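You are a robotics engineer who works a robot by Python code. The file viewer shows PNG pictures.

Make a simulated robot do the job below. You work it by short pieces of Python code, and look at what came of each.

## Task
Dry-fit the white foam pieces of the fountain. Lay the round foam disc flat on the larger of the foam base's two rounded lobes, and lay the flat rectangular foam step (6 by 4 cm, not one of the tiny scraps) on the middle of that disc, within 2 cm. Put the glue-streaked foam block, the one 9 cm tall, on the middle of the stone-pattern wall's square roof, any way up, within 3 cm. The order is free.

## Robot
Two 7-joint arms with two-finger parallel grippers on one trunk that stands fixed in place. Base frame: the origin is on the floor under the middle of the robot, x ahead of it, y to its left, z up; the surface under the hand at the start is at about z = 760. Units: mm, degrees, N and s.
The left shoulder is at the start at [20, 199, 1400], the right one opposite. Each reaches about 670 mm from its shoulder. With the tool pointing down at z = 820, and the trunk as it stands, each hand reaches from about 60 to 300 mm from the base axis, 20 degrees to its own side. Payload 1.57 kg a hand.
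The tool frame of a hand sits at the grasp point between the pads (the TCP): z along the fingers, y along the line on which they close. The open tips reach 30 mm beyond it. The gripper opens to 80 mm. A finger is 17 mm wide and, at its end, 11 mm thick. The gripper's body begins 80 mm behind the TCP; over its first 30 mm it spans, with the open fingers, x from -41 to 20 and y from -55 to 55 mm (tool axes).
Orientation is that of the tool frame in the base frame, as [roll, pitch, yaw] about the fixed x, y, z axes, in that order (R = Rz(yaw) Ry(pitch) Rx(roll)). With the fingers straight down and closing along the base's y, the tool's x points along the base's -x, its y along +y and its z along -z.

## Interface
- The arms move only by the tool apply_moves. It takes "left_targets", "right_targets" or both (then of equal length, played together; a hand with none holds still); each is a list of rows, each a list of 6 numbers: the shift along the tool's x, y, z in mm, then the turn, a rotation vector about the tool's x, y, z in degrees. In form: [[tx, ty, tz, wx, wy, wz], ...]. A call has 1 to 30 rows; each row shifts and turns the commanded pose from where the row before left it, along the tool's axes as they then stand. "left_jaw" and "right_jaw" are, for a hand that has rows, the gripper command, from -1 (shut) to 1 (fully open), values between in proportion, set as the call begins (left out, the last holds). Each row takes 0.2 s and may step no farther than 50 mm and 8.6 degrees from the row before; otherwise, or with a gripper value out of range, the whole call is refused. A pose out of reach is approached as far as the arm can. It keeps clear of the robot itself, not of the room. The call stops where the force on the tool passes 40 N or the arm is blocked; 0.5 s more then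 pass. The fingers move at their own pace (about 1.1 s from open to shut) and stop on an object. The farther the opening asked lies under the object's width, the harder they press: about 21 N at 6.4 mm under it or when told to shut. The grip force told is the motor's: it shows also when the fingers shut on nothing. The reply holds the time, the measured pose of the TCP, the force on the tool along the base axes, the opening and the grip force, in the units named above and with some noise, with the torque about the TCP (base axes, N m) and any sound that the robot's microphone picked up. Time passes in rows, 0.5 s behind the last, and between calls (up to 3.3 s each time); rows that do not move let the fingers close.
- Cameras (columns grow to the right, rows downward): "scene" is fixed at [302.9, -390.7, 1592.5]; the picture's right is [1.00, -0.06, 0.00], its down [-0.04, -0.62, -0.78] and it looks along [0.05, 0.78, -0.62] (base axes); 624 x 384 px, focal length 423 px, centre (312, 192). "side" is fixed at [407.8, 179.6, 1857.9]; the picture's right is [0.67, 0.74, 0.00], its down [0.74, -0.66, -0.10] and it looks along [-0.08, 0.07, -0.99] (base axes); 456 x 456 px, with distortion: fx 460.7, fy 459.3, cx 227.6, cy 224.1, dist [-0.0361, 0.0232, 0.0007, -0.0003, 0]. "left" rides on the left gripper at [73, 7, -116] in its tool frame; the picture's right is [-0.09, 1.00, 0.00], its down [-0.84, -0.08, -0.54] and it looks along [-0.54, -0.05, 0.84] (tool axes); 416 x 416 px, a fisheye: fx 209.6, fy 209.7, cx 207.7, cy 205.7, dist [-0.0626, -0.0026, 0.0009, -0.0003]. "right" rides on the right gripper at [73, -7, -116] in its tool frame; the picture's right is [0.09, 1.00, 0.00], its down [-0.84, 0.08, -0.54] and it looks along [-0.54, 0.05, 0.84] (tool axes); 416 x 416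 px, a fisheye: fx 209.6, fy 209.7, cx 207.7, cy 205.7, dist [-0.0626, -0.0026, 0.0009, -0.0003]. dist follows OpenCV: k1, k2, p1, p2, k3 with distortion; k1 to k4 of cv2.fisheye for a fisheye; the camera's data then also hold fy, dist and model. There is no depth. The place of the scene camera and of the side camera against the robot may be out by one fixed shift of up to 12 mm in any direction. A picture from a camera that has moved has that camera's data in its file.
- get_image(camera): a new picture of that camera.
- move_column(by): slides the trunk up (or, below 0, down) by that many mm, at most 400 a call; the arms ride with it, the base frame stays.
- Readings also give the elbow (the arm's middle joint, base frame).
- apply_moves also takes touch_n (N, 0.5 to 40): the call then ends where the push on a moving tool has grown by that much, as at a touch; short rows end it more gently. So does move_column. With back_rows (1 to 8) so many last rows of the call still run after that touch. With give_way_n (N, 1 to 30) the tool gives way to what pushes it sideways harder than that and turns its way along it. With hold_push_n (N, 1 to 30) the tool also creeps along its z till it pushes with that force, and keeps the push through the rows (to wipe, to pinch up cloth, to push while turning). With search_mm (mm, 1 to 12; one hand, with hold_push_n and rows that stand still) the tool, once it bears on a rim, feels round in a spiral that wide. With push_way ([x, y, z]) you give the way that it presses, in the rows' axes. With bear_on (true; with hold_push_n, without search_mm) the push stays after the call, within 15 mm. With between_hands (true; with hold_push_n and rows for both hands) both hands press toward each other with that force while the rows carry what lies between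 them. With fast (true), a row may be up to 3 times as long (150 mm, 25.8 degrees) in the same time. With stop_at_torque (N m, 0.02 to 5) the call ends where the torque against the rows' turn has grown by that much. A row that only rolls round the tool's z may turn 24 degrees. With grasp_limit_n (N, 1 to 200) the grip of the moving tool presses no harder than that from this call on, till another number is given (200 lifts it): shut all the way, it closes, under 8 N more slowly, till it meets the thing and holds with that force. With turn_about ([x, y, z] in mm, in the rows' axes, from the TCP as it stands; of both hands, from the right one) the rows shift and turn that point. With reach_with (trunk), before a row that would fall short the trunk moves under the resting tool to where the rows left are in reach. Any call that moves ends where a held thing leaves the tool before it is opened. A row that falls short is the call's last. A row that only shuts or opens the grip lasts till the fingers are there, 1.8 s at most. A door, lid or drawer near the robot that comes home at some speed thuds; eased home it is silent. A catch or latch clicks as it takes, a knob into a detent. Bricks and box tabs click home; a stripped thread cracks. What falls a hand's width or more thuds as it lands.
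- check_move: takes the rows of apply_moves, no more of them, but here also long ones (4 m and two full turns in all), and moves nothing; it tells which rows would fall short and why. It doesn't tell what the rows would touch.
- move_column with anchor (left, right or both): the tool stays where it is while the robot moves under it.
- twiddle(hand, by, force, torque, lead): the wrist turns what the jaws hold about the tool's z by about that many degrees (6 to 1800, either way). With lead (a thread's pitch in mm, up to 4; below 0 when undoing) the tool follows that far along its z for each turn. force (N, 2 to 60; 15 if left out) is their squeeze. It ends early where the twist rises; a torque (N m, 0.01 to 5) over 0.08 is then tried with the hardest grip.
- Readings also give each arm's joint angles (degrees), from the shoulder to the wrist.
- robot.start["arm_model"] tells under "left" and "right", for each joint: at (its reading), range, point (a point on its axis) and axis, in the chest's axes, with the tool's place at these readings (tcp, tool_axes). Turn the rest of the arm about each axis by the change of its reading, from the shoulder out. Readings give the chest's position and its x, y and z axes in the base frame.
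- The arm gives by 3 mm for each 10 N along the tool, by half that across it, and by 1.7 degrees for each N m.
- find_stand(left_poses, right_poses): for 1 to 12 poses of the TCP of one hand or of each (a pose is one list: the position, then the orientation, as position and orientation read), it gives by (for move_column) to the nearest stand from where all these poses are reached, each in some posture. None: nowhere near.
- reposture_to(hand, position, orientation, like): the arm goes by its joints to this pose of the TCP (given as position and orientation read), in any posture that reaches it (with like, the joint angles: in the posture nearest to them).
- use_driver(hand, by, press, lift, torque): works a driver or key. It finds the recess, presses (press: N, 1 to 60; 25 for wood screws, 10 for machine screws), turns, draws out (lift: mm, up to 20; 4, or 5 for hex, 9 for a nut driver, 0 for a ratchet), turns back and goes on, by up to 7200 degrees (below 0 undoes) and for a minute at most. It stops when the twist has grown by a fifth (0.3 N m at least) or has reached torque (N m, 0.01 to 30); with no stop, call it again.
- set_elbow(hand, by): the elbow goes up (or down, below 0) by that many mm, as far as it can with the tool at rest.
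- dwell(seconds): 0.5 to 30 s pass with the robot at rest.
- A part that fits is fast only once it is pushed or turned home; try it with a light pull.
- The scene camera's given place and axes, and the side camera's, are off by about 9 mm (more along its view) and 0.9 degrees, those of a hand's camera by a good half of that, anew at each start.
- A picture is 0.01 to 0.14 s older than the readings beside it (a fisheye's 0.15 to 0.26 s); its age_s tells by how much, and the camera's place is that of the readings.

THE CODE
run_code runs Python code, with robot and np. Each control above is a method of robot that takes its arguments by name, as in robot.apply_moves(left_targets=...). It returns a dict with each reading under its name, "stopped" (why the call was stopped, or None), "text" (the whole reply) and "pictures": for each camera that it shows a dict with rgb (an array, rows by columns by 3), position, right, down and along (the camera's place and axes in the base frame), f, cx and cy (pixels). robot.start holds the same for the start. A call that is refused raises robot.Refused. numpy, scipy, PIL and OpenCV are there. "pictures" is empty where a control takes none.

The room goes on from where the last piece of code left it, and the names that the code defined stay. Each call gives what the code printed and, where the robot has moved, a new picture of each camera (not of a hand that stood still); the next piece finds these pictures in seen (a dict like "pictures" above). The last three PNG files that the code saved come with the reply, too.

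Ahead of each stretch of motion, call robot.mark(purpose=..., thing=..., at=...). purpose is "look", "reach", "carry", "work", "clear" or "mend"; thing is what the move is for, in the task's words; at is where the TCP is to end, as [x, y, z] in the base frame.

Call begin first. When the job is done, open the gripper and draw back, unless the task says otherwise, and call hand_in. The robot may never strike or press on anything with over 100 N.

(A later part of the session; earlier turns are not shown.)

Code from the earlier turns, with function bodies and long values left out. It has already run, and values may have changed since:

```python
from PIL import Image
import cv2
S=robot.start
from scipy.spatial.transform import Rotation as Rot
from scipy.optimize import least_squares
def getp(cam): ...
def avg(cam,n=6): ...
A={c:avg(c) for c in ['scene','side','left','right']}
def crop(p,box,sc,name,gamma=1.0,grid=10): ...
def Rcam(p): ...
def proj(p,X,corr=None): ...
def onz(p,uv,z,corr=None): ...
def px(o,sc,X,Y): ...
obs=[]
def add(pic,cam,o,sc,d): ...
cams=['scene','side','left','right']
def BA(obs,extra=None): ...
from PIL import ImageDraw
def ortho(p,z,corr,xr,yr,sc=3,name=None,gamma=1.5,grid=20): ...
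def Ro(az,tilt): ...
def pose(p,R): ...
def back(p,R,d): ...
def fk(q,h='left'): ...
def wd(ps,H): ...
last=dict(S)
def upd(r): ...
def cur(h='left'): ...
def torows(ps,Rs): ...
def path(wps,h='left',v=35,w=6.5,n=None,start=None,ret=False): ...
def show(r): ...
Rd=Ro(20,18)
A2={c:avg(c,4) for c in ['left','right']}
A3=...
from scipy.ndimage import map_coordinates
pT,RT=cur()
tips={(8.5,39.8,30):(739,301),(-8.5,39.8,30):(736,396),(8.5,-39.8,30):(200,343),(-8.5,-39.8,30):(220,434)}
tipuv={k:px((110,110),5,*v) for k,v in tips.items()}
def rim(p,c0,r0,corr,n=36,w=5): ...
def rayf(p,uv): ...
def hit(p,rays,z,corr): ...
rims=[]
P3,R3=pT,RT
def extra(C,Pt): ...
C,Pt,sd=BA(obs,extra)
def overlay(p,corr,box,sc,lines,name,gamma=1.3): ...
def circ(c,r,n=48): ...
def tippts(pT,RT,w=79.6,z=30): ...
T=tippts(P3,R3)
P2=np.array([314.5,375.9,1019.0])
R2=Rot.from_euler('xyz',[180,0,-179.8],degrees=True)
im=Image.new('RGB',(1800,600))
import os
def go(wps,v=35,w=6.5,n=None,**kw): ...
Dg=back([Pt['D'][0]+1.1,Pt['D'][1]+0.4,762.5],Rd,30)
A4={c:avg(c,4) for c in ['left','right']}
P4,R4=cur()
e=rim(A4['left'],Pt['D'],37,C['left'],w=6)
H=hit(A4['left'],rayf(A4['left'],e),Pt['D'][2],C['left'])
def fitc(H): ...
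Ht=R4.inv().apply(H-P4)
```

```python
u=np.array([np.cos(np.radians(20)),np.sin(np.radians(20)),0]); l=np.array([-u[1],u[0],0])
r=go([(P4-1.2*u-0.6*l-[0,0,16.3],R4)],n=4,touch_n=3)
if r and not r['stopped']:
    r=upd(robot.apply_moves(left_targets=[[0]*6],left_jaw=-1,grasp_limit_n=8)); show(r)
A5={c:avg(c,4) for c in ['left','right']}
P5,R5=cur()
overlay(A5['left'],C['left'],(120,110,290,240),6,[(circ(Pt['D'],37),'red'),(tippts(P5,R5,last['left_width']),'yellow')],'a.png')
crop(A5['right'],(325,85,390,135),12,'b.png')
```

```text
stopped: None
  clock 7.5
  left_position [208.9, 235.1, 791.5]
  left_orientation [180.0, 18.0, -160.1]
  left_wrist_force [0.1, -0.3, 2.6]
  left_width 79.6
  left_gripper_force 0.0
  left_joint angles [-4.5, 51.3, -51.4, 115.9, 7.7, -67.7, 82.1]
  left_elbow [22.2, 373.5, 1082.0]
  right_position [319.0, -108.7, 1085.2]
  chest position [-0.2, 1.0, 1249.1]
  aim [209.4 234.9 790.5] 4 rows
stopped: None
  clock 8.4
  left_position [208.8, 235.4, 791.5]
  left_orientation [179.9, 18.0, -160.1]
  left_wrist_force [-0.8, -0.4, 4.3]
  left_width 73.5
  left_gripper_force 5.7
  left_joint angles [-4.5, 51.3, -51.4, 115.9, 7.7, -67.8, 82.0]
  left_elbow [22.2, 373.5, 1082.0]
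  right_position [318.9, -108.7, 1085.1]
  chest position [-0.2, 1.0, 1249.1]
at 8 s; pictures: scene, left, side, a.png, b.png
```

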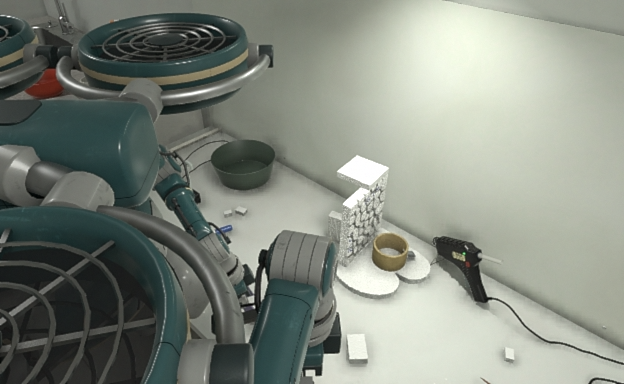

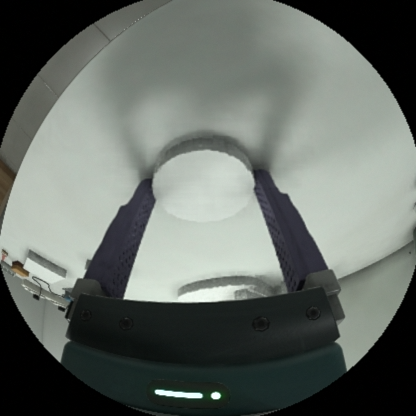

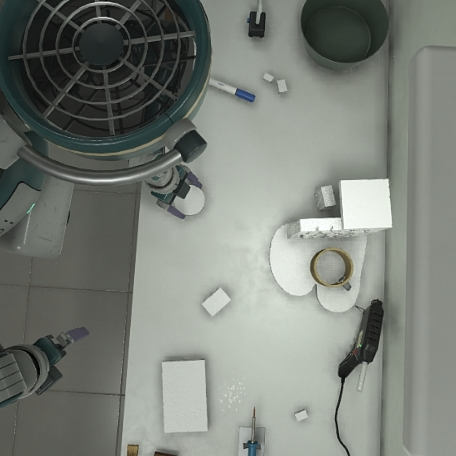

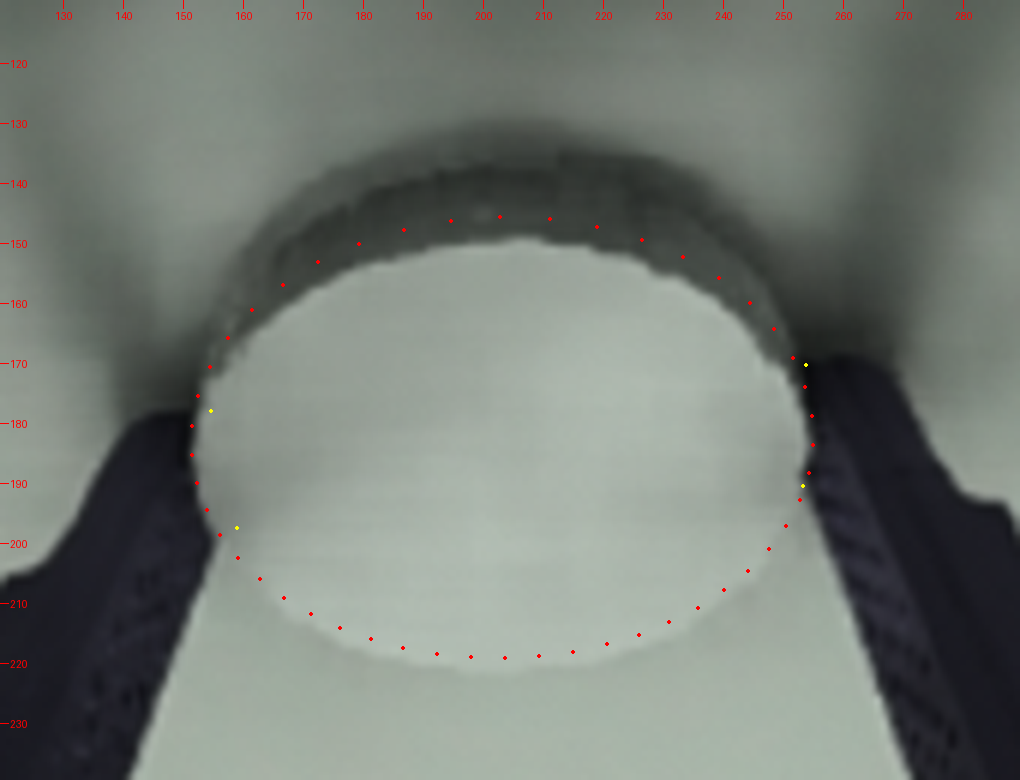

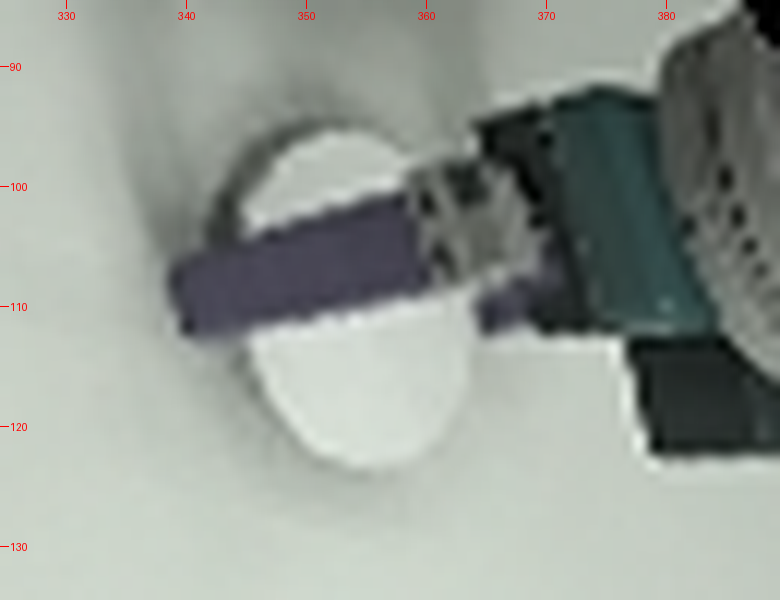

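```python
Din=R5.inv().apply(np.array([216.5,237,760.3])-P5); print('disc bottom centre in tool',Din)
for uv in ([146,135],[133,290],[122,440]): print('edge',onz(A['side'],np.array(uv,float),758,C['side']))
print(last['right_elbow'])
im=ortho(A['side'],776,C['side'],(380,640),(220,440),4,None)
d=ImageDraw.Draw(im)
for q in circ([495,305,0],37): a,b=(q[0]-380)*4,(440-q[1])*4; d.ellipse([a-2,b-2,a+2,b+2],fill='blue')
im.save('a.png')
crop(seen['scene'],(0,90,300,384),3,'b.png',0.7,20)
crop(seen['side'],(0,90,200,300),4,'c.png',0.7,20)
```

```text
disc bottom centre in tool [ 2.2 -1.2 32.1]
edge [ 21.1 264.  758. ]
edge [289.6  -5.3 758. ]
edge [ 534.9 -247.9  758. ]
[234.8, -310.0, 1259.2]
at 8 s; pictures: a.png, b.png, c.png
```

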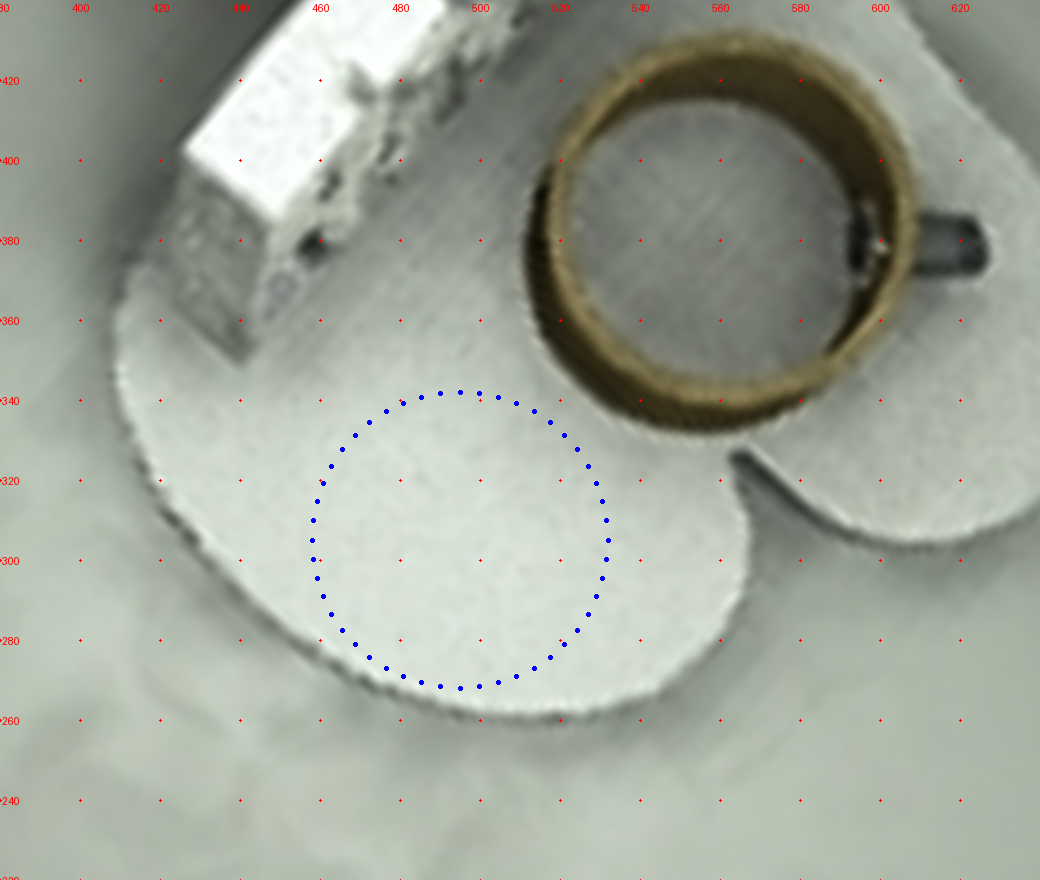

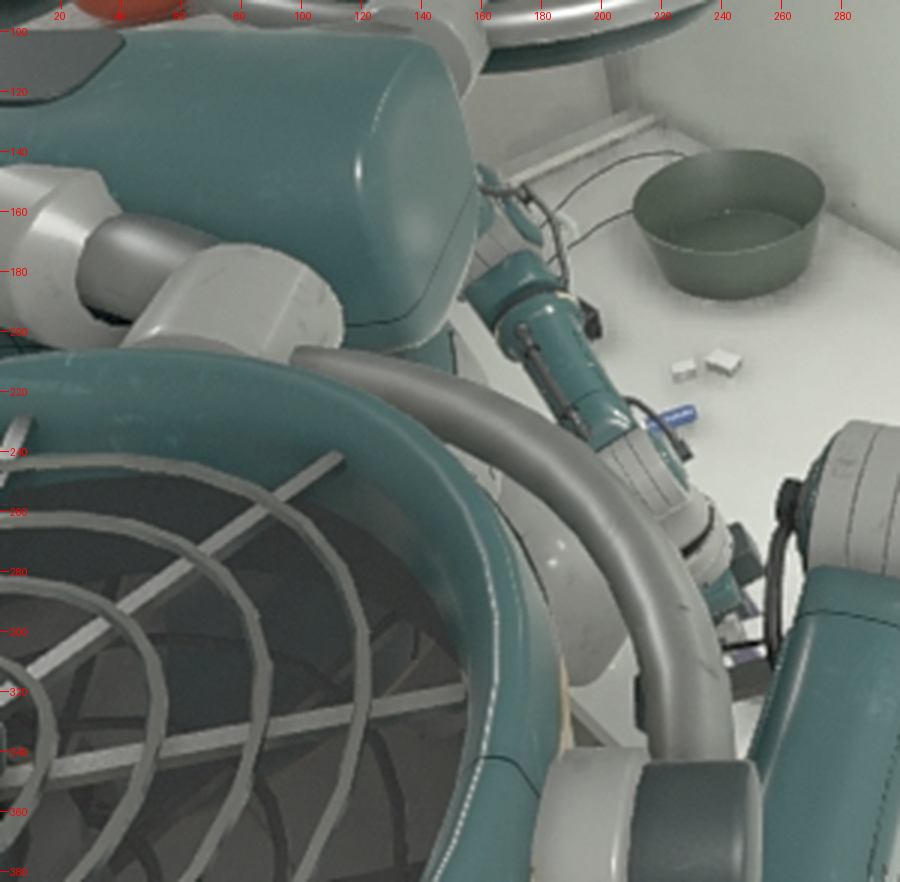

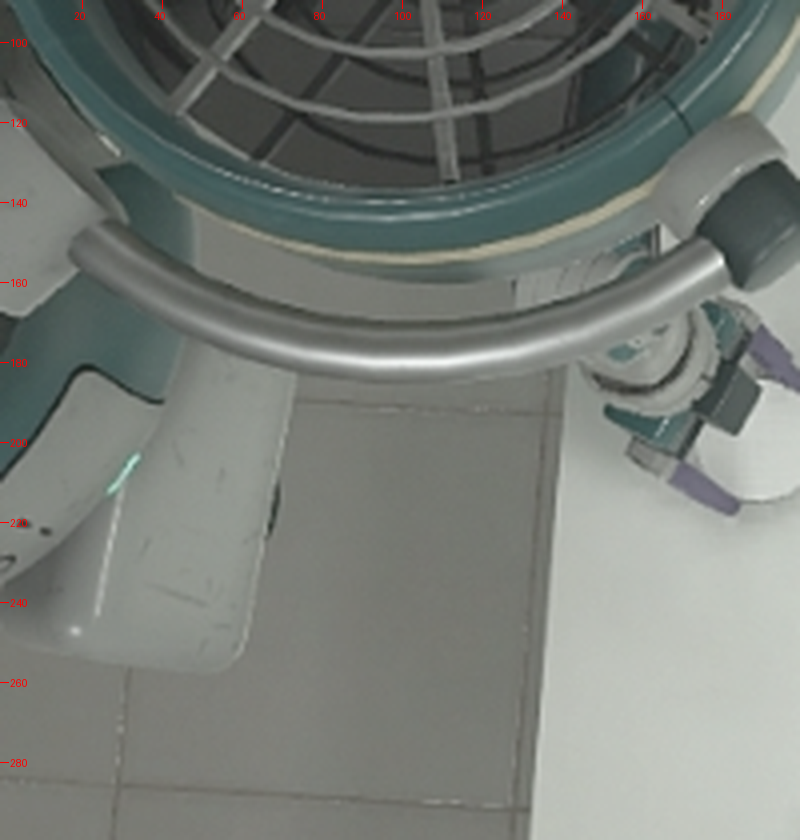

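```python
Rl=Ro(48,18)
def tcp_for(obj,R,inn): return np.array(obj,float)-R.apply(inn)
Dgoal=np.array([494.5,308.5,778.])
robot.mark(purpose='carry',thing='round foam disc',at=[float(v) for v in tcp_for(Dgoal,Rl,Din)])
r=go([(P5+[6,0,28],Rd),(tcp_for([300,237,812],Ro(32,18),Din),Ro(32,18)),(tcp_for([425,240,812],Rl,Din),Rl)],v=28)
if r and not r['stopped']:
    r=upd(robot.move_column(by=-180,anchor='left')); show(r)
A6={c:avg(c,4) for c in ['left','right','scene','side']}
P6,R6=cur()
crop(A6['left'],(100,110,320,310),4,'a.png',1.3)
```

```text
stopped: None
  clock 11.2
  left_position [417.8, 233.6, 842.3]
  left_orientation [-180.0, 17.8, -132.0]
  left_wrist_force [1.0, -0.3, 0.3]
  left_width 72.8
  left_gripper_force 7.7
  left_joint angles [36.4, 21.3, -42.6, 67.7, 20.8, -81.8, 76.3]
  left_elbow [172.3, 268.6, 1075.5]
  right_position [318.9, -108.8, 1085.2]
  chest position [-0.9, -0.6, 1250.2]
  aim [418.9 235.  843.2] 12 rows
stopped: None
  clock 14.5
  left_position [418.7, 233.7, 842.9]
  left_orientation [179.9, 17.7, -132.1]
  left_wrist_force [0.9, -0.2, -0.3]
  left_width 72.8
  left_gripper_force 7.2
  left_joint angles [51.8, 28.1, -37.5, 92.3, 33.5, -115.5, 77.9]
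  left_elbow [203.3, 297.3, 954.3]
  right_position [318.3, -108.6, 904.6]
  chest position [1.3, 0.7, 1072.3]
at 15 s; pictures: scene, right, left, side, a.png
```

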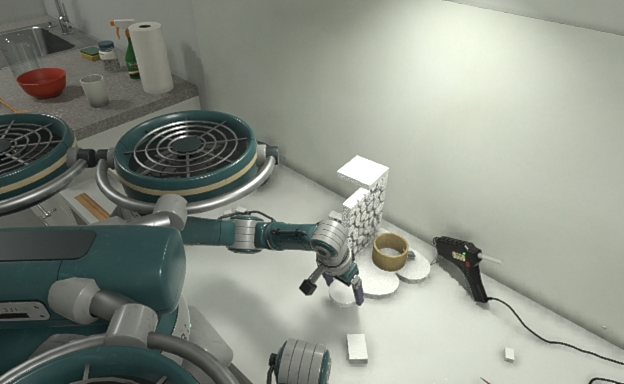

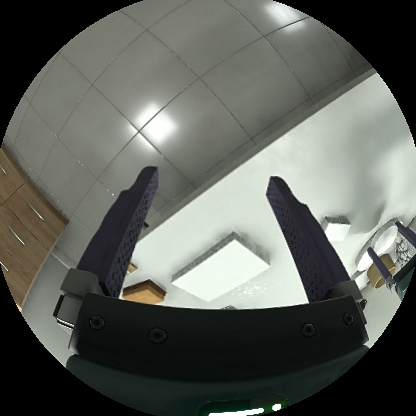

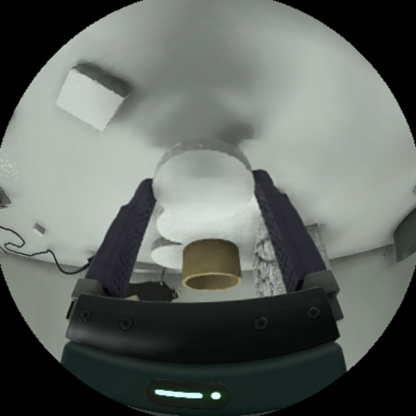

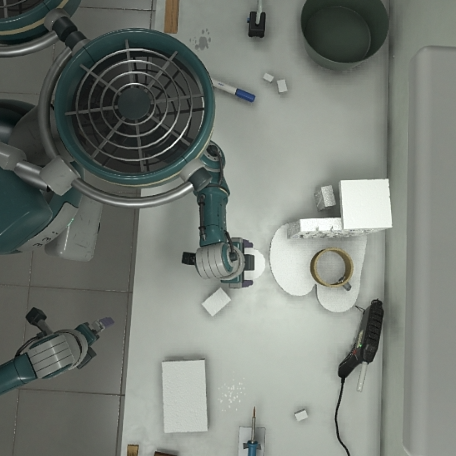

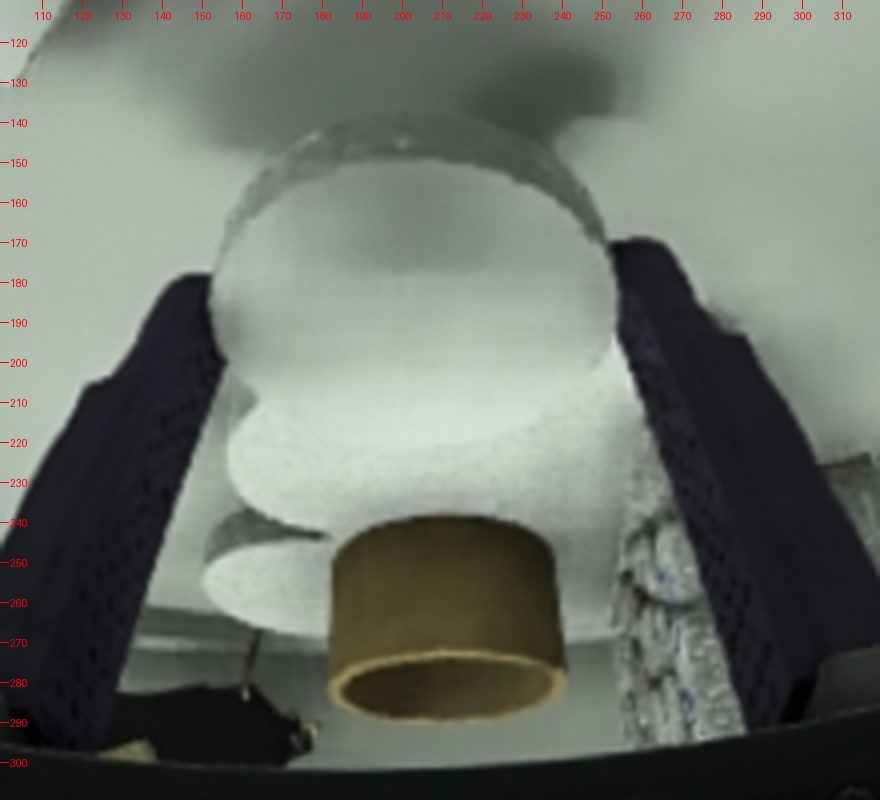

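```python
def line(a,b,n=12): return np.linspace(np.array(a,float),np.array(b,float),n)
model=[(circ([555,375,777],44),'red'),(line(Pt['W0'],Pt['W2']),'cyan'),(line(Pt['W0'],Pt['W0']+[112,133,0]),'cyan'),(np.array([Pt['S%d'%i] for i in (1,2,3,4)]),'red'),(np.array([Pt['S%d'%i]*[1,1,0]+[0,0,759] for i in (1,2,3,4)]),'yellow'),(tippts(P6,R6,73),'yellow')]
overlay(A6['left'],C['left'],(140,160,330,310),5,model,'a.png')
overlay(A6['left'],C['left'],(45,50,145,145),9,model,'b.png')
overlay(A6['side'],C['side'],(170,200,320,325),6,model,'c.png',1)
L=path([(tcp_for(Dgoal+[-22,-26,30],Rl,Din),Rl),(tcp_for(Dgoal+[-2,-2,12],Rl,Din),Rl)],v=20)
print(robot.check_move(left_targets=L)['text'])
```

```text
every row is in reach
at 15 s; pictures: scene, side, a.png, b.png, c.png
```

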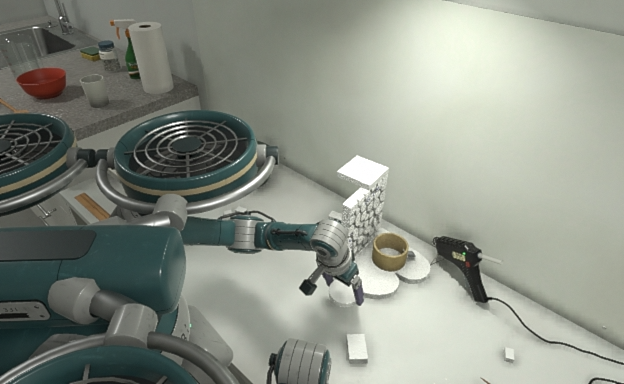

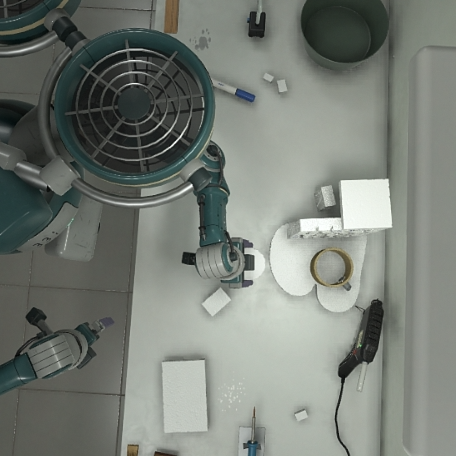

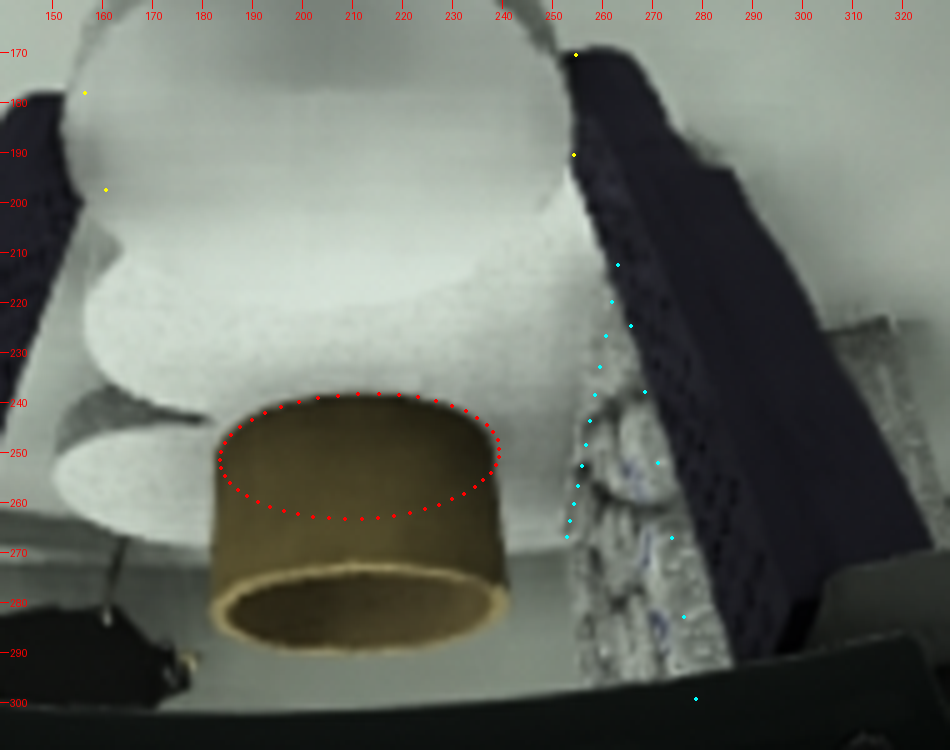

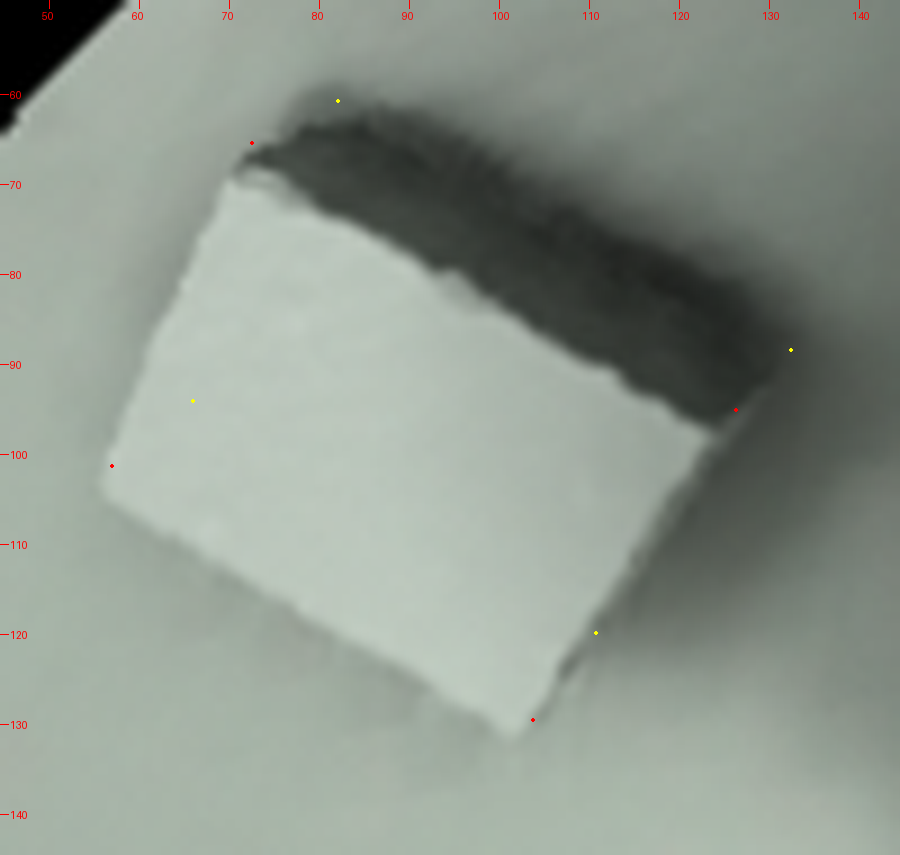

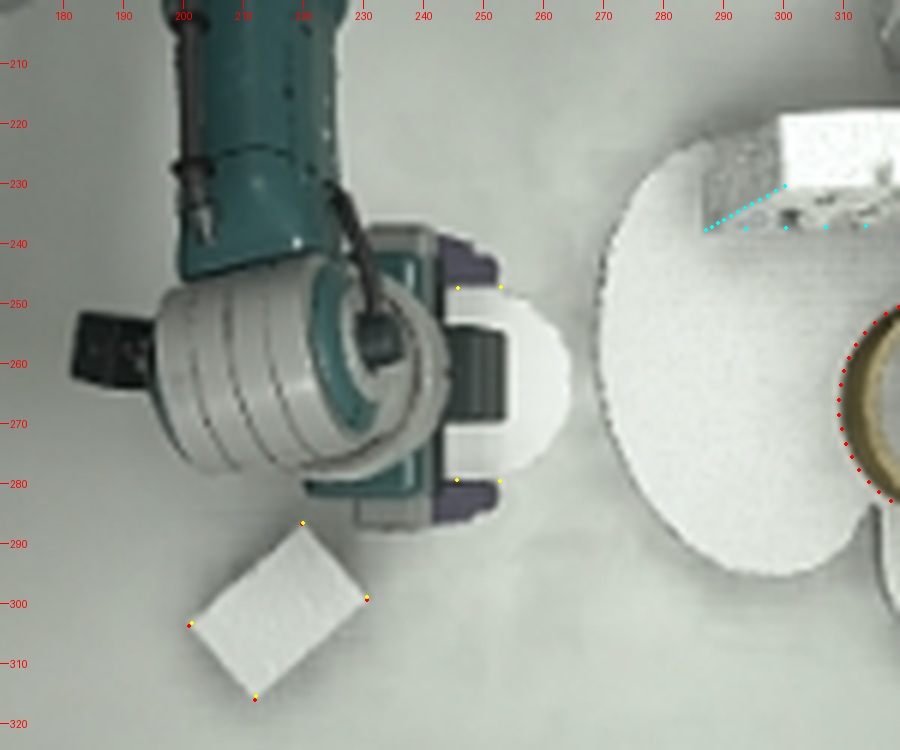

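```python
r=go([(tcp_for(Dgoal+[-20,-26,30],Rl,Din),Rl),(tcp_for(Dgoal+[-0.5,-0.5,11],Rl,Din),Rl)],v=20)
A7={c:avg(c,4) for c in ['left','right','scene','side']}
P7,R7=cur()
model=[(circ([555,375,777],44),'red'),(line(Pt['W0'],Pt['W2']),'cyan'),(circ(Dgoal,37),'blue'),(tippts(P7,R7,73),'yellow')]
overlay(A7['left'],C['left'],(100,110,330,310),4,model,'a.png')
overlay(A7['scene'],C['scene'],(315,215,435,315),8,model,'b.png')
overlay(A7['side'],C['side'],(230,200,370,325),6,model,'c.png',1)
```

```text
stopped: None
  clock 16.6
  left_position [488.6, 302.9, 820.5]
  left_orientation [-179.6, 18.2, -132.0]
  left_wrist_force [0.4, -0.1, 0.3]
  left_width 72.8
  left_gripper_force 7.5
  left_joint angles [63.3, 27.3, -42.8, 56.8, 34.8, -93.5, 60.8]
  left_elbow [221.9, 296.7, 986.1]
  right_position [318.3, -108.7, 904.3]
  chest position [-0.4, 0.2, 1070.0]
  aim [487.9 303.  820.2] 8 rows
at 17 s; pictures: scene, left, side, a.png, b.png, c.png
```

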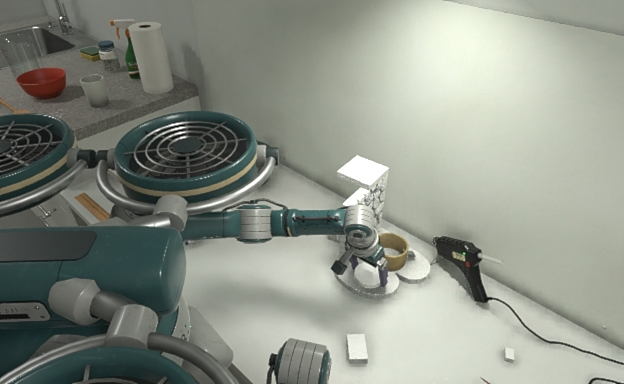

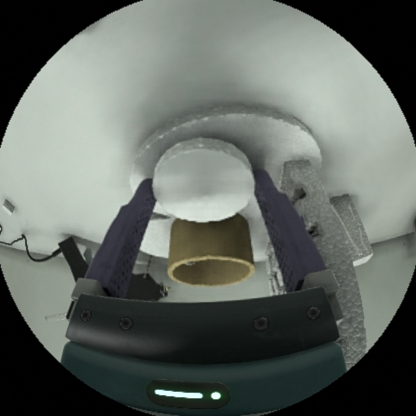

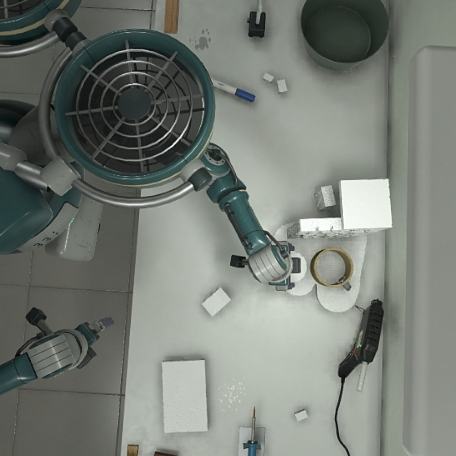

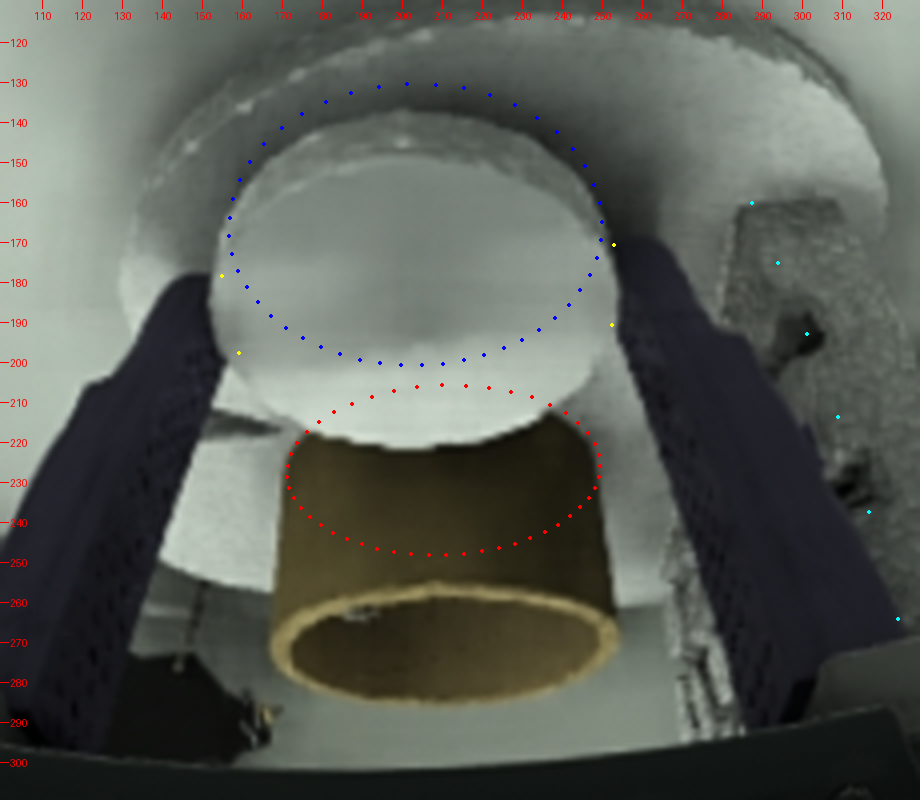

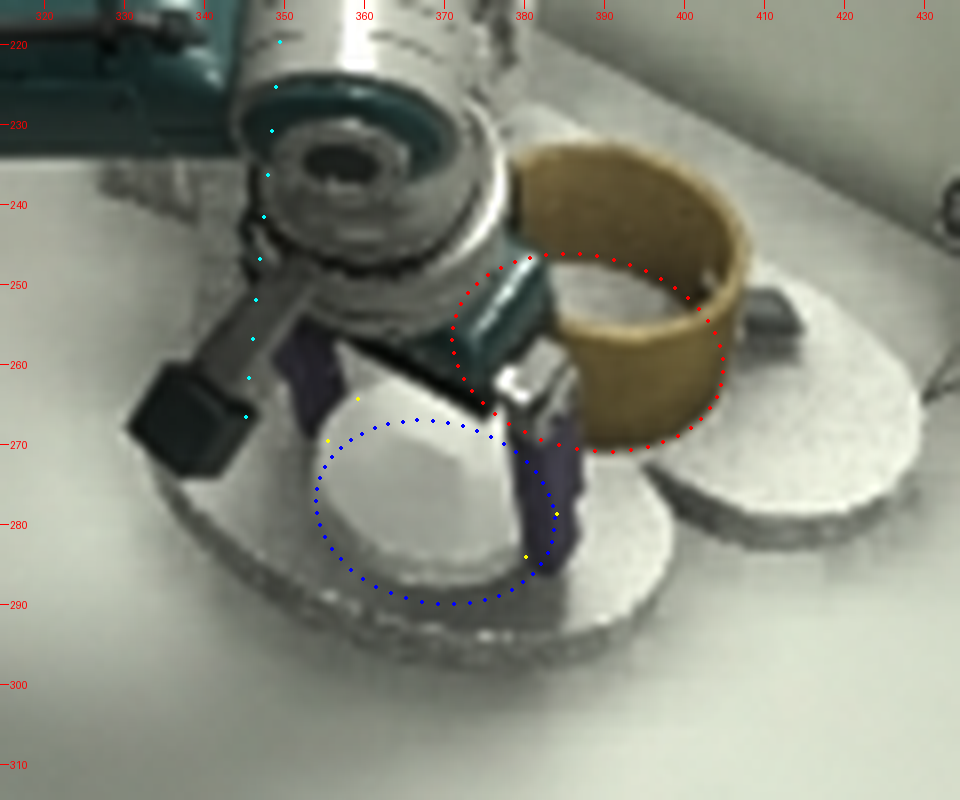

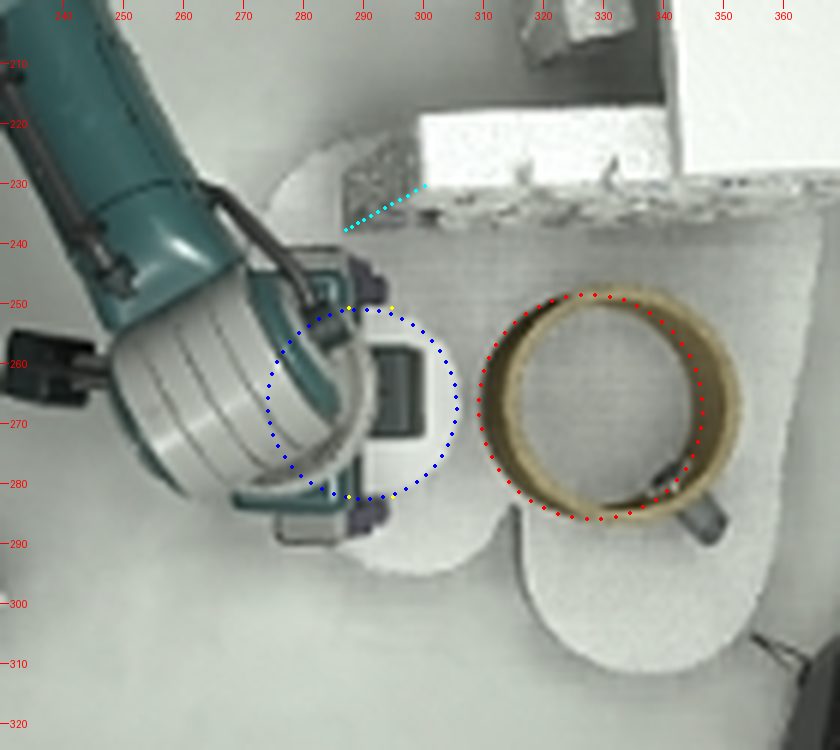

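```python
r=go([(P7-[0,0,15],R7)],n=9,touch_n=1.5)
print(r['text'])
```

```text
stopped: stopped in row 8 (left hand): the force on the tool changed by as much as was asked; the commanded pose now lies on the row's line, as far along as the tool got
  clock 18.7
  left_position [487.4, 303.9, 809.7]
  left_orientation [-179.7, 18.2, -132.0]
  left_wrist_force [0.0, 0.3, 0.7]
  left_width 72.8
  left_gripper_force 7.4
  left_joint angles [62.3, 26.9, -42.9, 55.9, 34.4, -91.8, 60.9]
  left_elbow [223.8, 296.3, 984.3]
  right_position [318.4, -108.7, 904.2]
  chest position [-0.4, 0.2, 1070.0]
  aim [488.6 302.9 805.5] 9 rows
clock: 18.7
left_position: [487.4, 303.9, 809.7]
left_orientation: [-179.7, 18.2, -132.0]
left_wrist_force: [0.0, 0.3, 0.7]
left_moment: [-0.01, 0.04, 0.03]
left_width: 72.8
left_gripper_force: 7.4
left_joint angles: [62.3, 26.9, -42.9, 55.9, 34.4, -91.8, 60.9]
left_elbow: [223.8, 296.3, 984.3]
right_position: [318.4, -108.7, 904.2]
right_orientation: [-180.0, -0.1, -180.0]
right_wrist_force: [0.5, 0.4, 0.2]
right_moment: [-0.02, -0.01, 0.01]
right_width: 80.0
right_gripper_force: 0.0
right_joint angles: [90.6, 33.7, -80.2, 107.3, -86.4, 99.5, -106.2]
right_elbow: [233.4, -308.3, 1077.5]
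left joints allow a turn about the tool's z of: [240.0, -150.0]
trunk travel left (down, up): [-445.0, 795.0]
chest position: [-0.4, 0.2, 1070.0]
chest axes: [[1.0, 0.0, 0.0001], [0.0, 1.0, 0.0], [-0.0001, 0.0, 1.0]]
stopped in row 8 (left hand): the force on the tool changed by as much as was asked; the commanded pose now lies on the row's line, as far along as the tool got
at 19 s; pictures: scene, left, side
```

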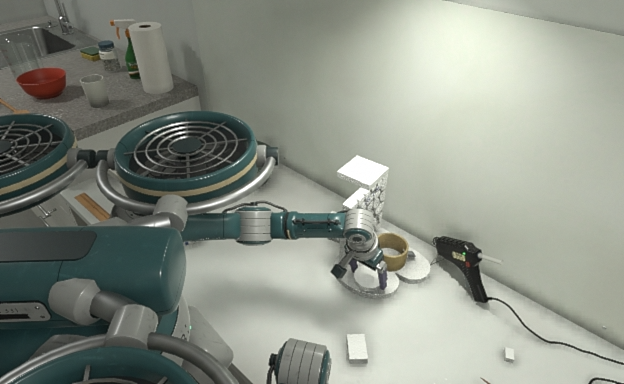

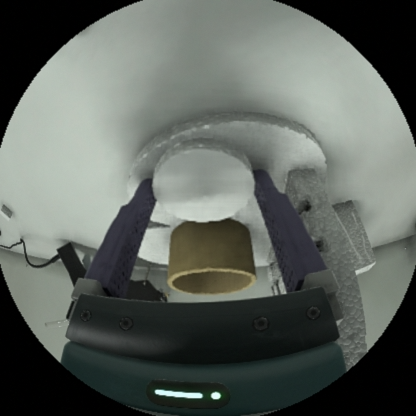

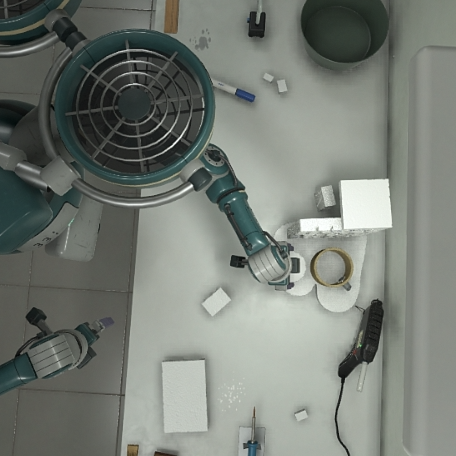

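```python
P8,R8=cur()
Rs=Ro(0,22)
Sc=np.array([440.5,124.5,766.5]); Sg=back(Sc+[1.5,0,0],Rs,30)
up=P8+[-2,-2.5,26]
W=[(up,R8),([456,250,846],Ro(38,20)),(Sg+[0,18,48],Ro(3,22)),(Sg+[0,0,30],Rs)]
t=robot.check_move(left_targets=path(W,v=28))['text']; print(t)
if 'every row' in t:
    robot.mark(purpose='clear',thing='round foam disc',at=[float(v) for v in up])
    r=upd(robot.apply_moves(left_targets=[[0]*6],left_jaw=1)); print(r['left_width'],r['stopped'])
    if r['left_width']>78.5:
        go([(up,R8)],n=3)
        robot.mark(purpose='reach',thing='flat rectangular foam step',at=[float(v) for v in Sg])
        go(W[1:],v=30)
A9={c:avg(c,4) for c in ['left','right','scene','side']}
P9,R9=cur()
SP=np.array([Pt['S%d'%i]*[1,1,0]+[0,0,778] for i in (1,2,3,4)])
model=[(SP,'red'),(circ(Dgoal+[0,0,12],37),'blue'),(tippts(P9,R9),'yellow')]
overlay(A9['left'],C['left'],(130,110,290,230),6,model,'a.png')
overlay(A9['scene'],C['scene'],(315,215,435,315),8,model,'b.png',2)
overlay(A9['side'],C['side'],(250,210,370,320),7,model,'c.png',2)
```

```text
every row is in reach
80.0 None
stopped: None
  clock 20.6
  left_position [485.5, 300.6, 833.9]
  left_orientation [-179.6, 18.2, -132.0]
  left_wrist_force [-0.9, 1.1, 0.0]
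  left_width 80.0
  left_gripper_force 0.0
  left_joint angles [64.4, 27.6, -42.1, 58.9, 35.0, -96.4, 61.1]
  left_elbow [225.3, 296.1, 992.8]
  right_position [318.3, -108.7, 904.2]
  chest position [-0.4, 0.2, 1070.0]
  aim [485.4 301.4 835.7] 3 rows
stopped: None
  clock 23.4
  left_position [430.1, 126.5, 825.5]
  left_orientation [179.7, 21.9, 179.8]
  left_wrist_force [-0.6, 0.3, 0.0]
  left_width 80.0
  left_gripper_force 0.0
  left_joint angles [53.0, 24.5, -50.3, 97.1, 39.0, -99.1, 48.8]
  left_elbow [211.5, 276.7, 948.5]
  right_position [318.3, -108.8, 904.3]
  chest position [-0.4, 0.1, 1070.0]
  aim [430.8 124.5 824.3] 12 rows
at 23 s; pictures: scene, left, side, a.png, b.png, c.png
```

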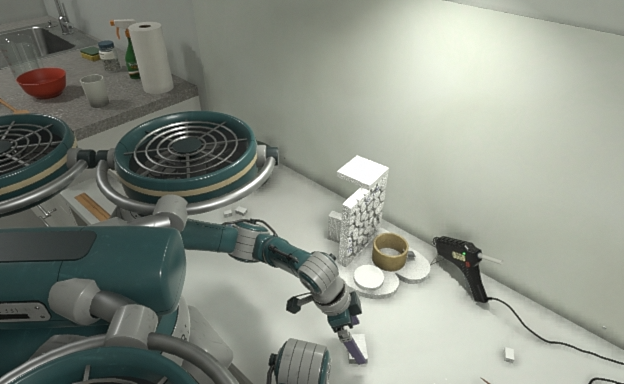

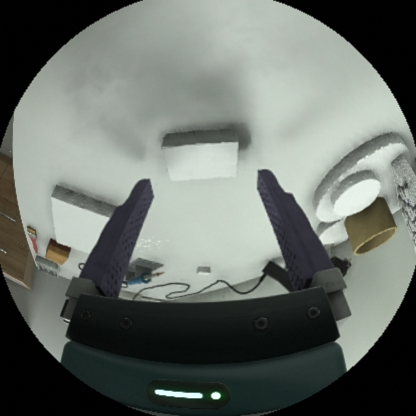

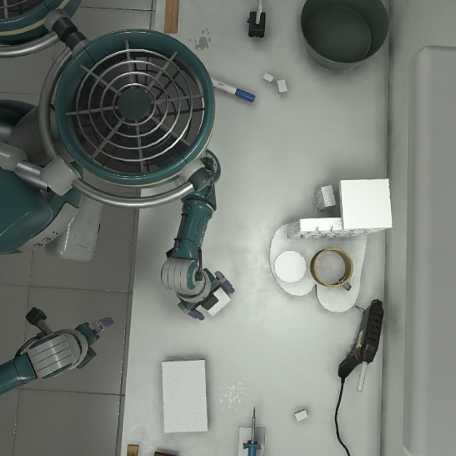

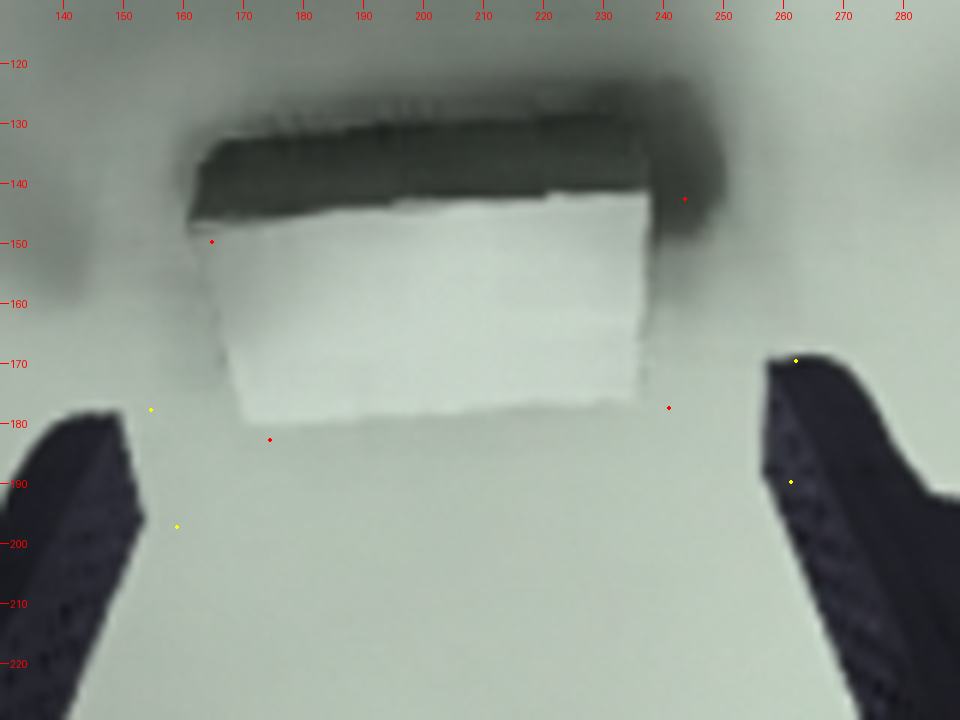

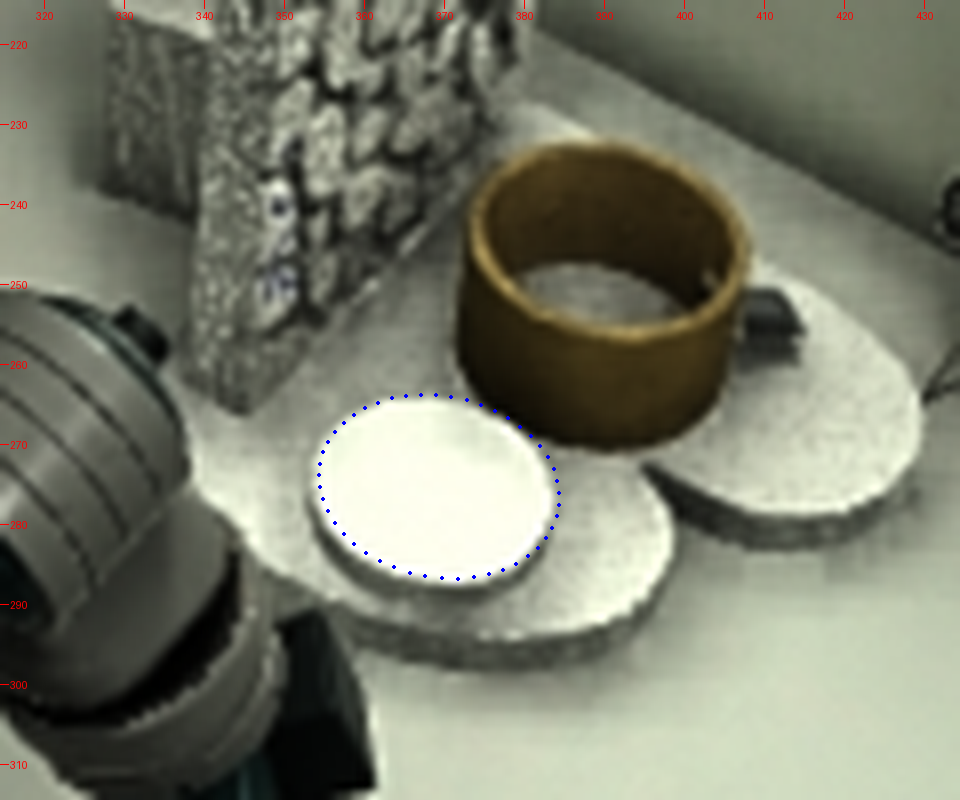

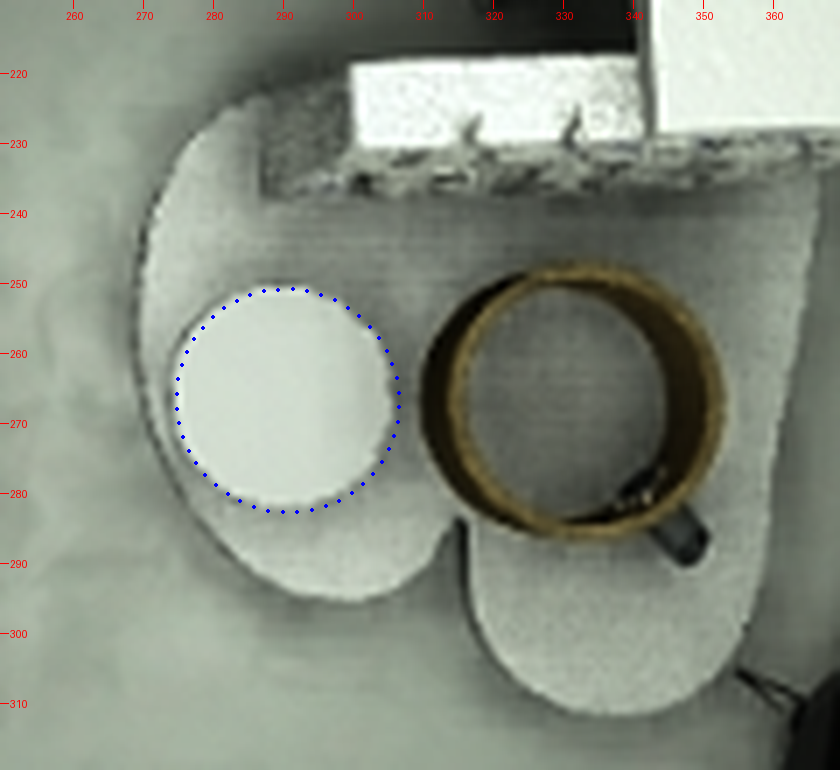

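```python
Sg=Sg+[-1,0,0]
r=go([(Sg,Rs)],n=4)
if r and not r['stopped']:
    r=upd(robot.apply_moves(left_targets=[[0]*6],left_jaw=-1,grasp_limit_n=8)); show(r)
A10={c:avg(c,3) for c in ['left','side']}
P10,R10=cur()
overlay(A10['left'],C['left'],(130,110,290,230),6,[(SP,'red'),(tippts(P10,R10,last['left_width']),'yellow')],'a.png')
```

```text
stopped: None
  clock 24.6
  left_position [430.8, 122.8, 793.4]
  left_orientation [-179.9, 21.9, 180.0]
  left_wrist_force [-0.6, 0.4, -1.1]
  left_width 80.0
  left_gripper_force 0.0
  left_joint angles [50.4, 24.9, -53.2, 94.8, 37.3, -93.2, 49.5]
  left_elbow [204.2, 277.9, 939.2]
  right_position [318.2, -108.7, 904.3]
  chest position [-0.5, 0.2, 1069.8]
  aim [429.8 124.5 794.3] 4 rows
stopped: None
  clock 26.1
  left_position [430.7, 122.4, 793.2]
  left_orientation [-179.9, 21.9, 180.0]
  left_wrist_force [0.1, 0.1, -0.8]
  left_width 59.3
  left_gripper_force 5.2
  left_joint angles [50.5, 24.8, -53.2, 94.5, 37.3, -93.1, 49.4]
  left_elbow [204.1, 280.1, 940.3]
  right_position [318.3, -108.7, 904.2]
  chest position [-0.4, 0.2, 1069.8]
at 26 s; pictures: scene, left, side, a.png
```

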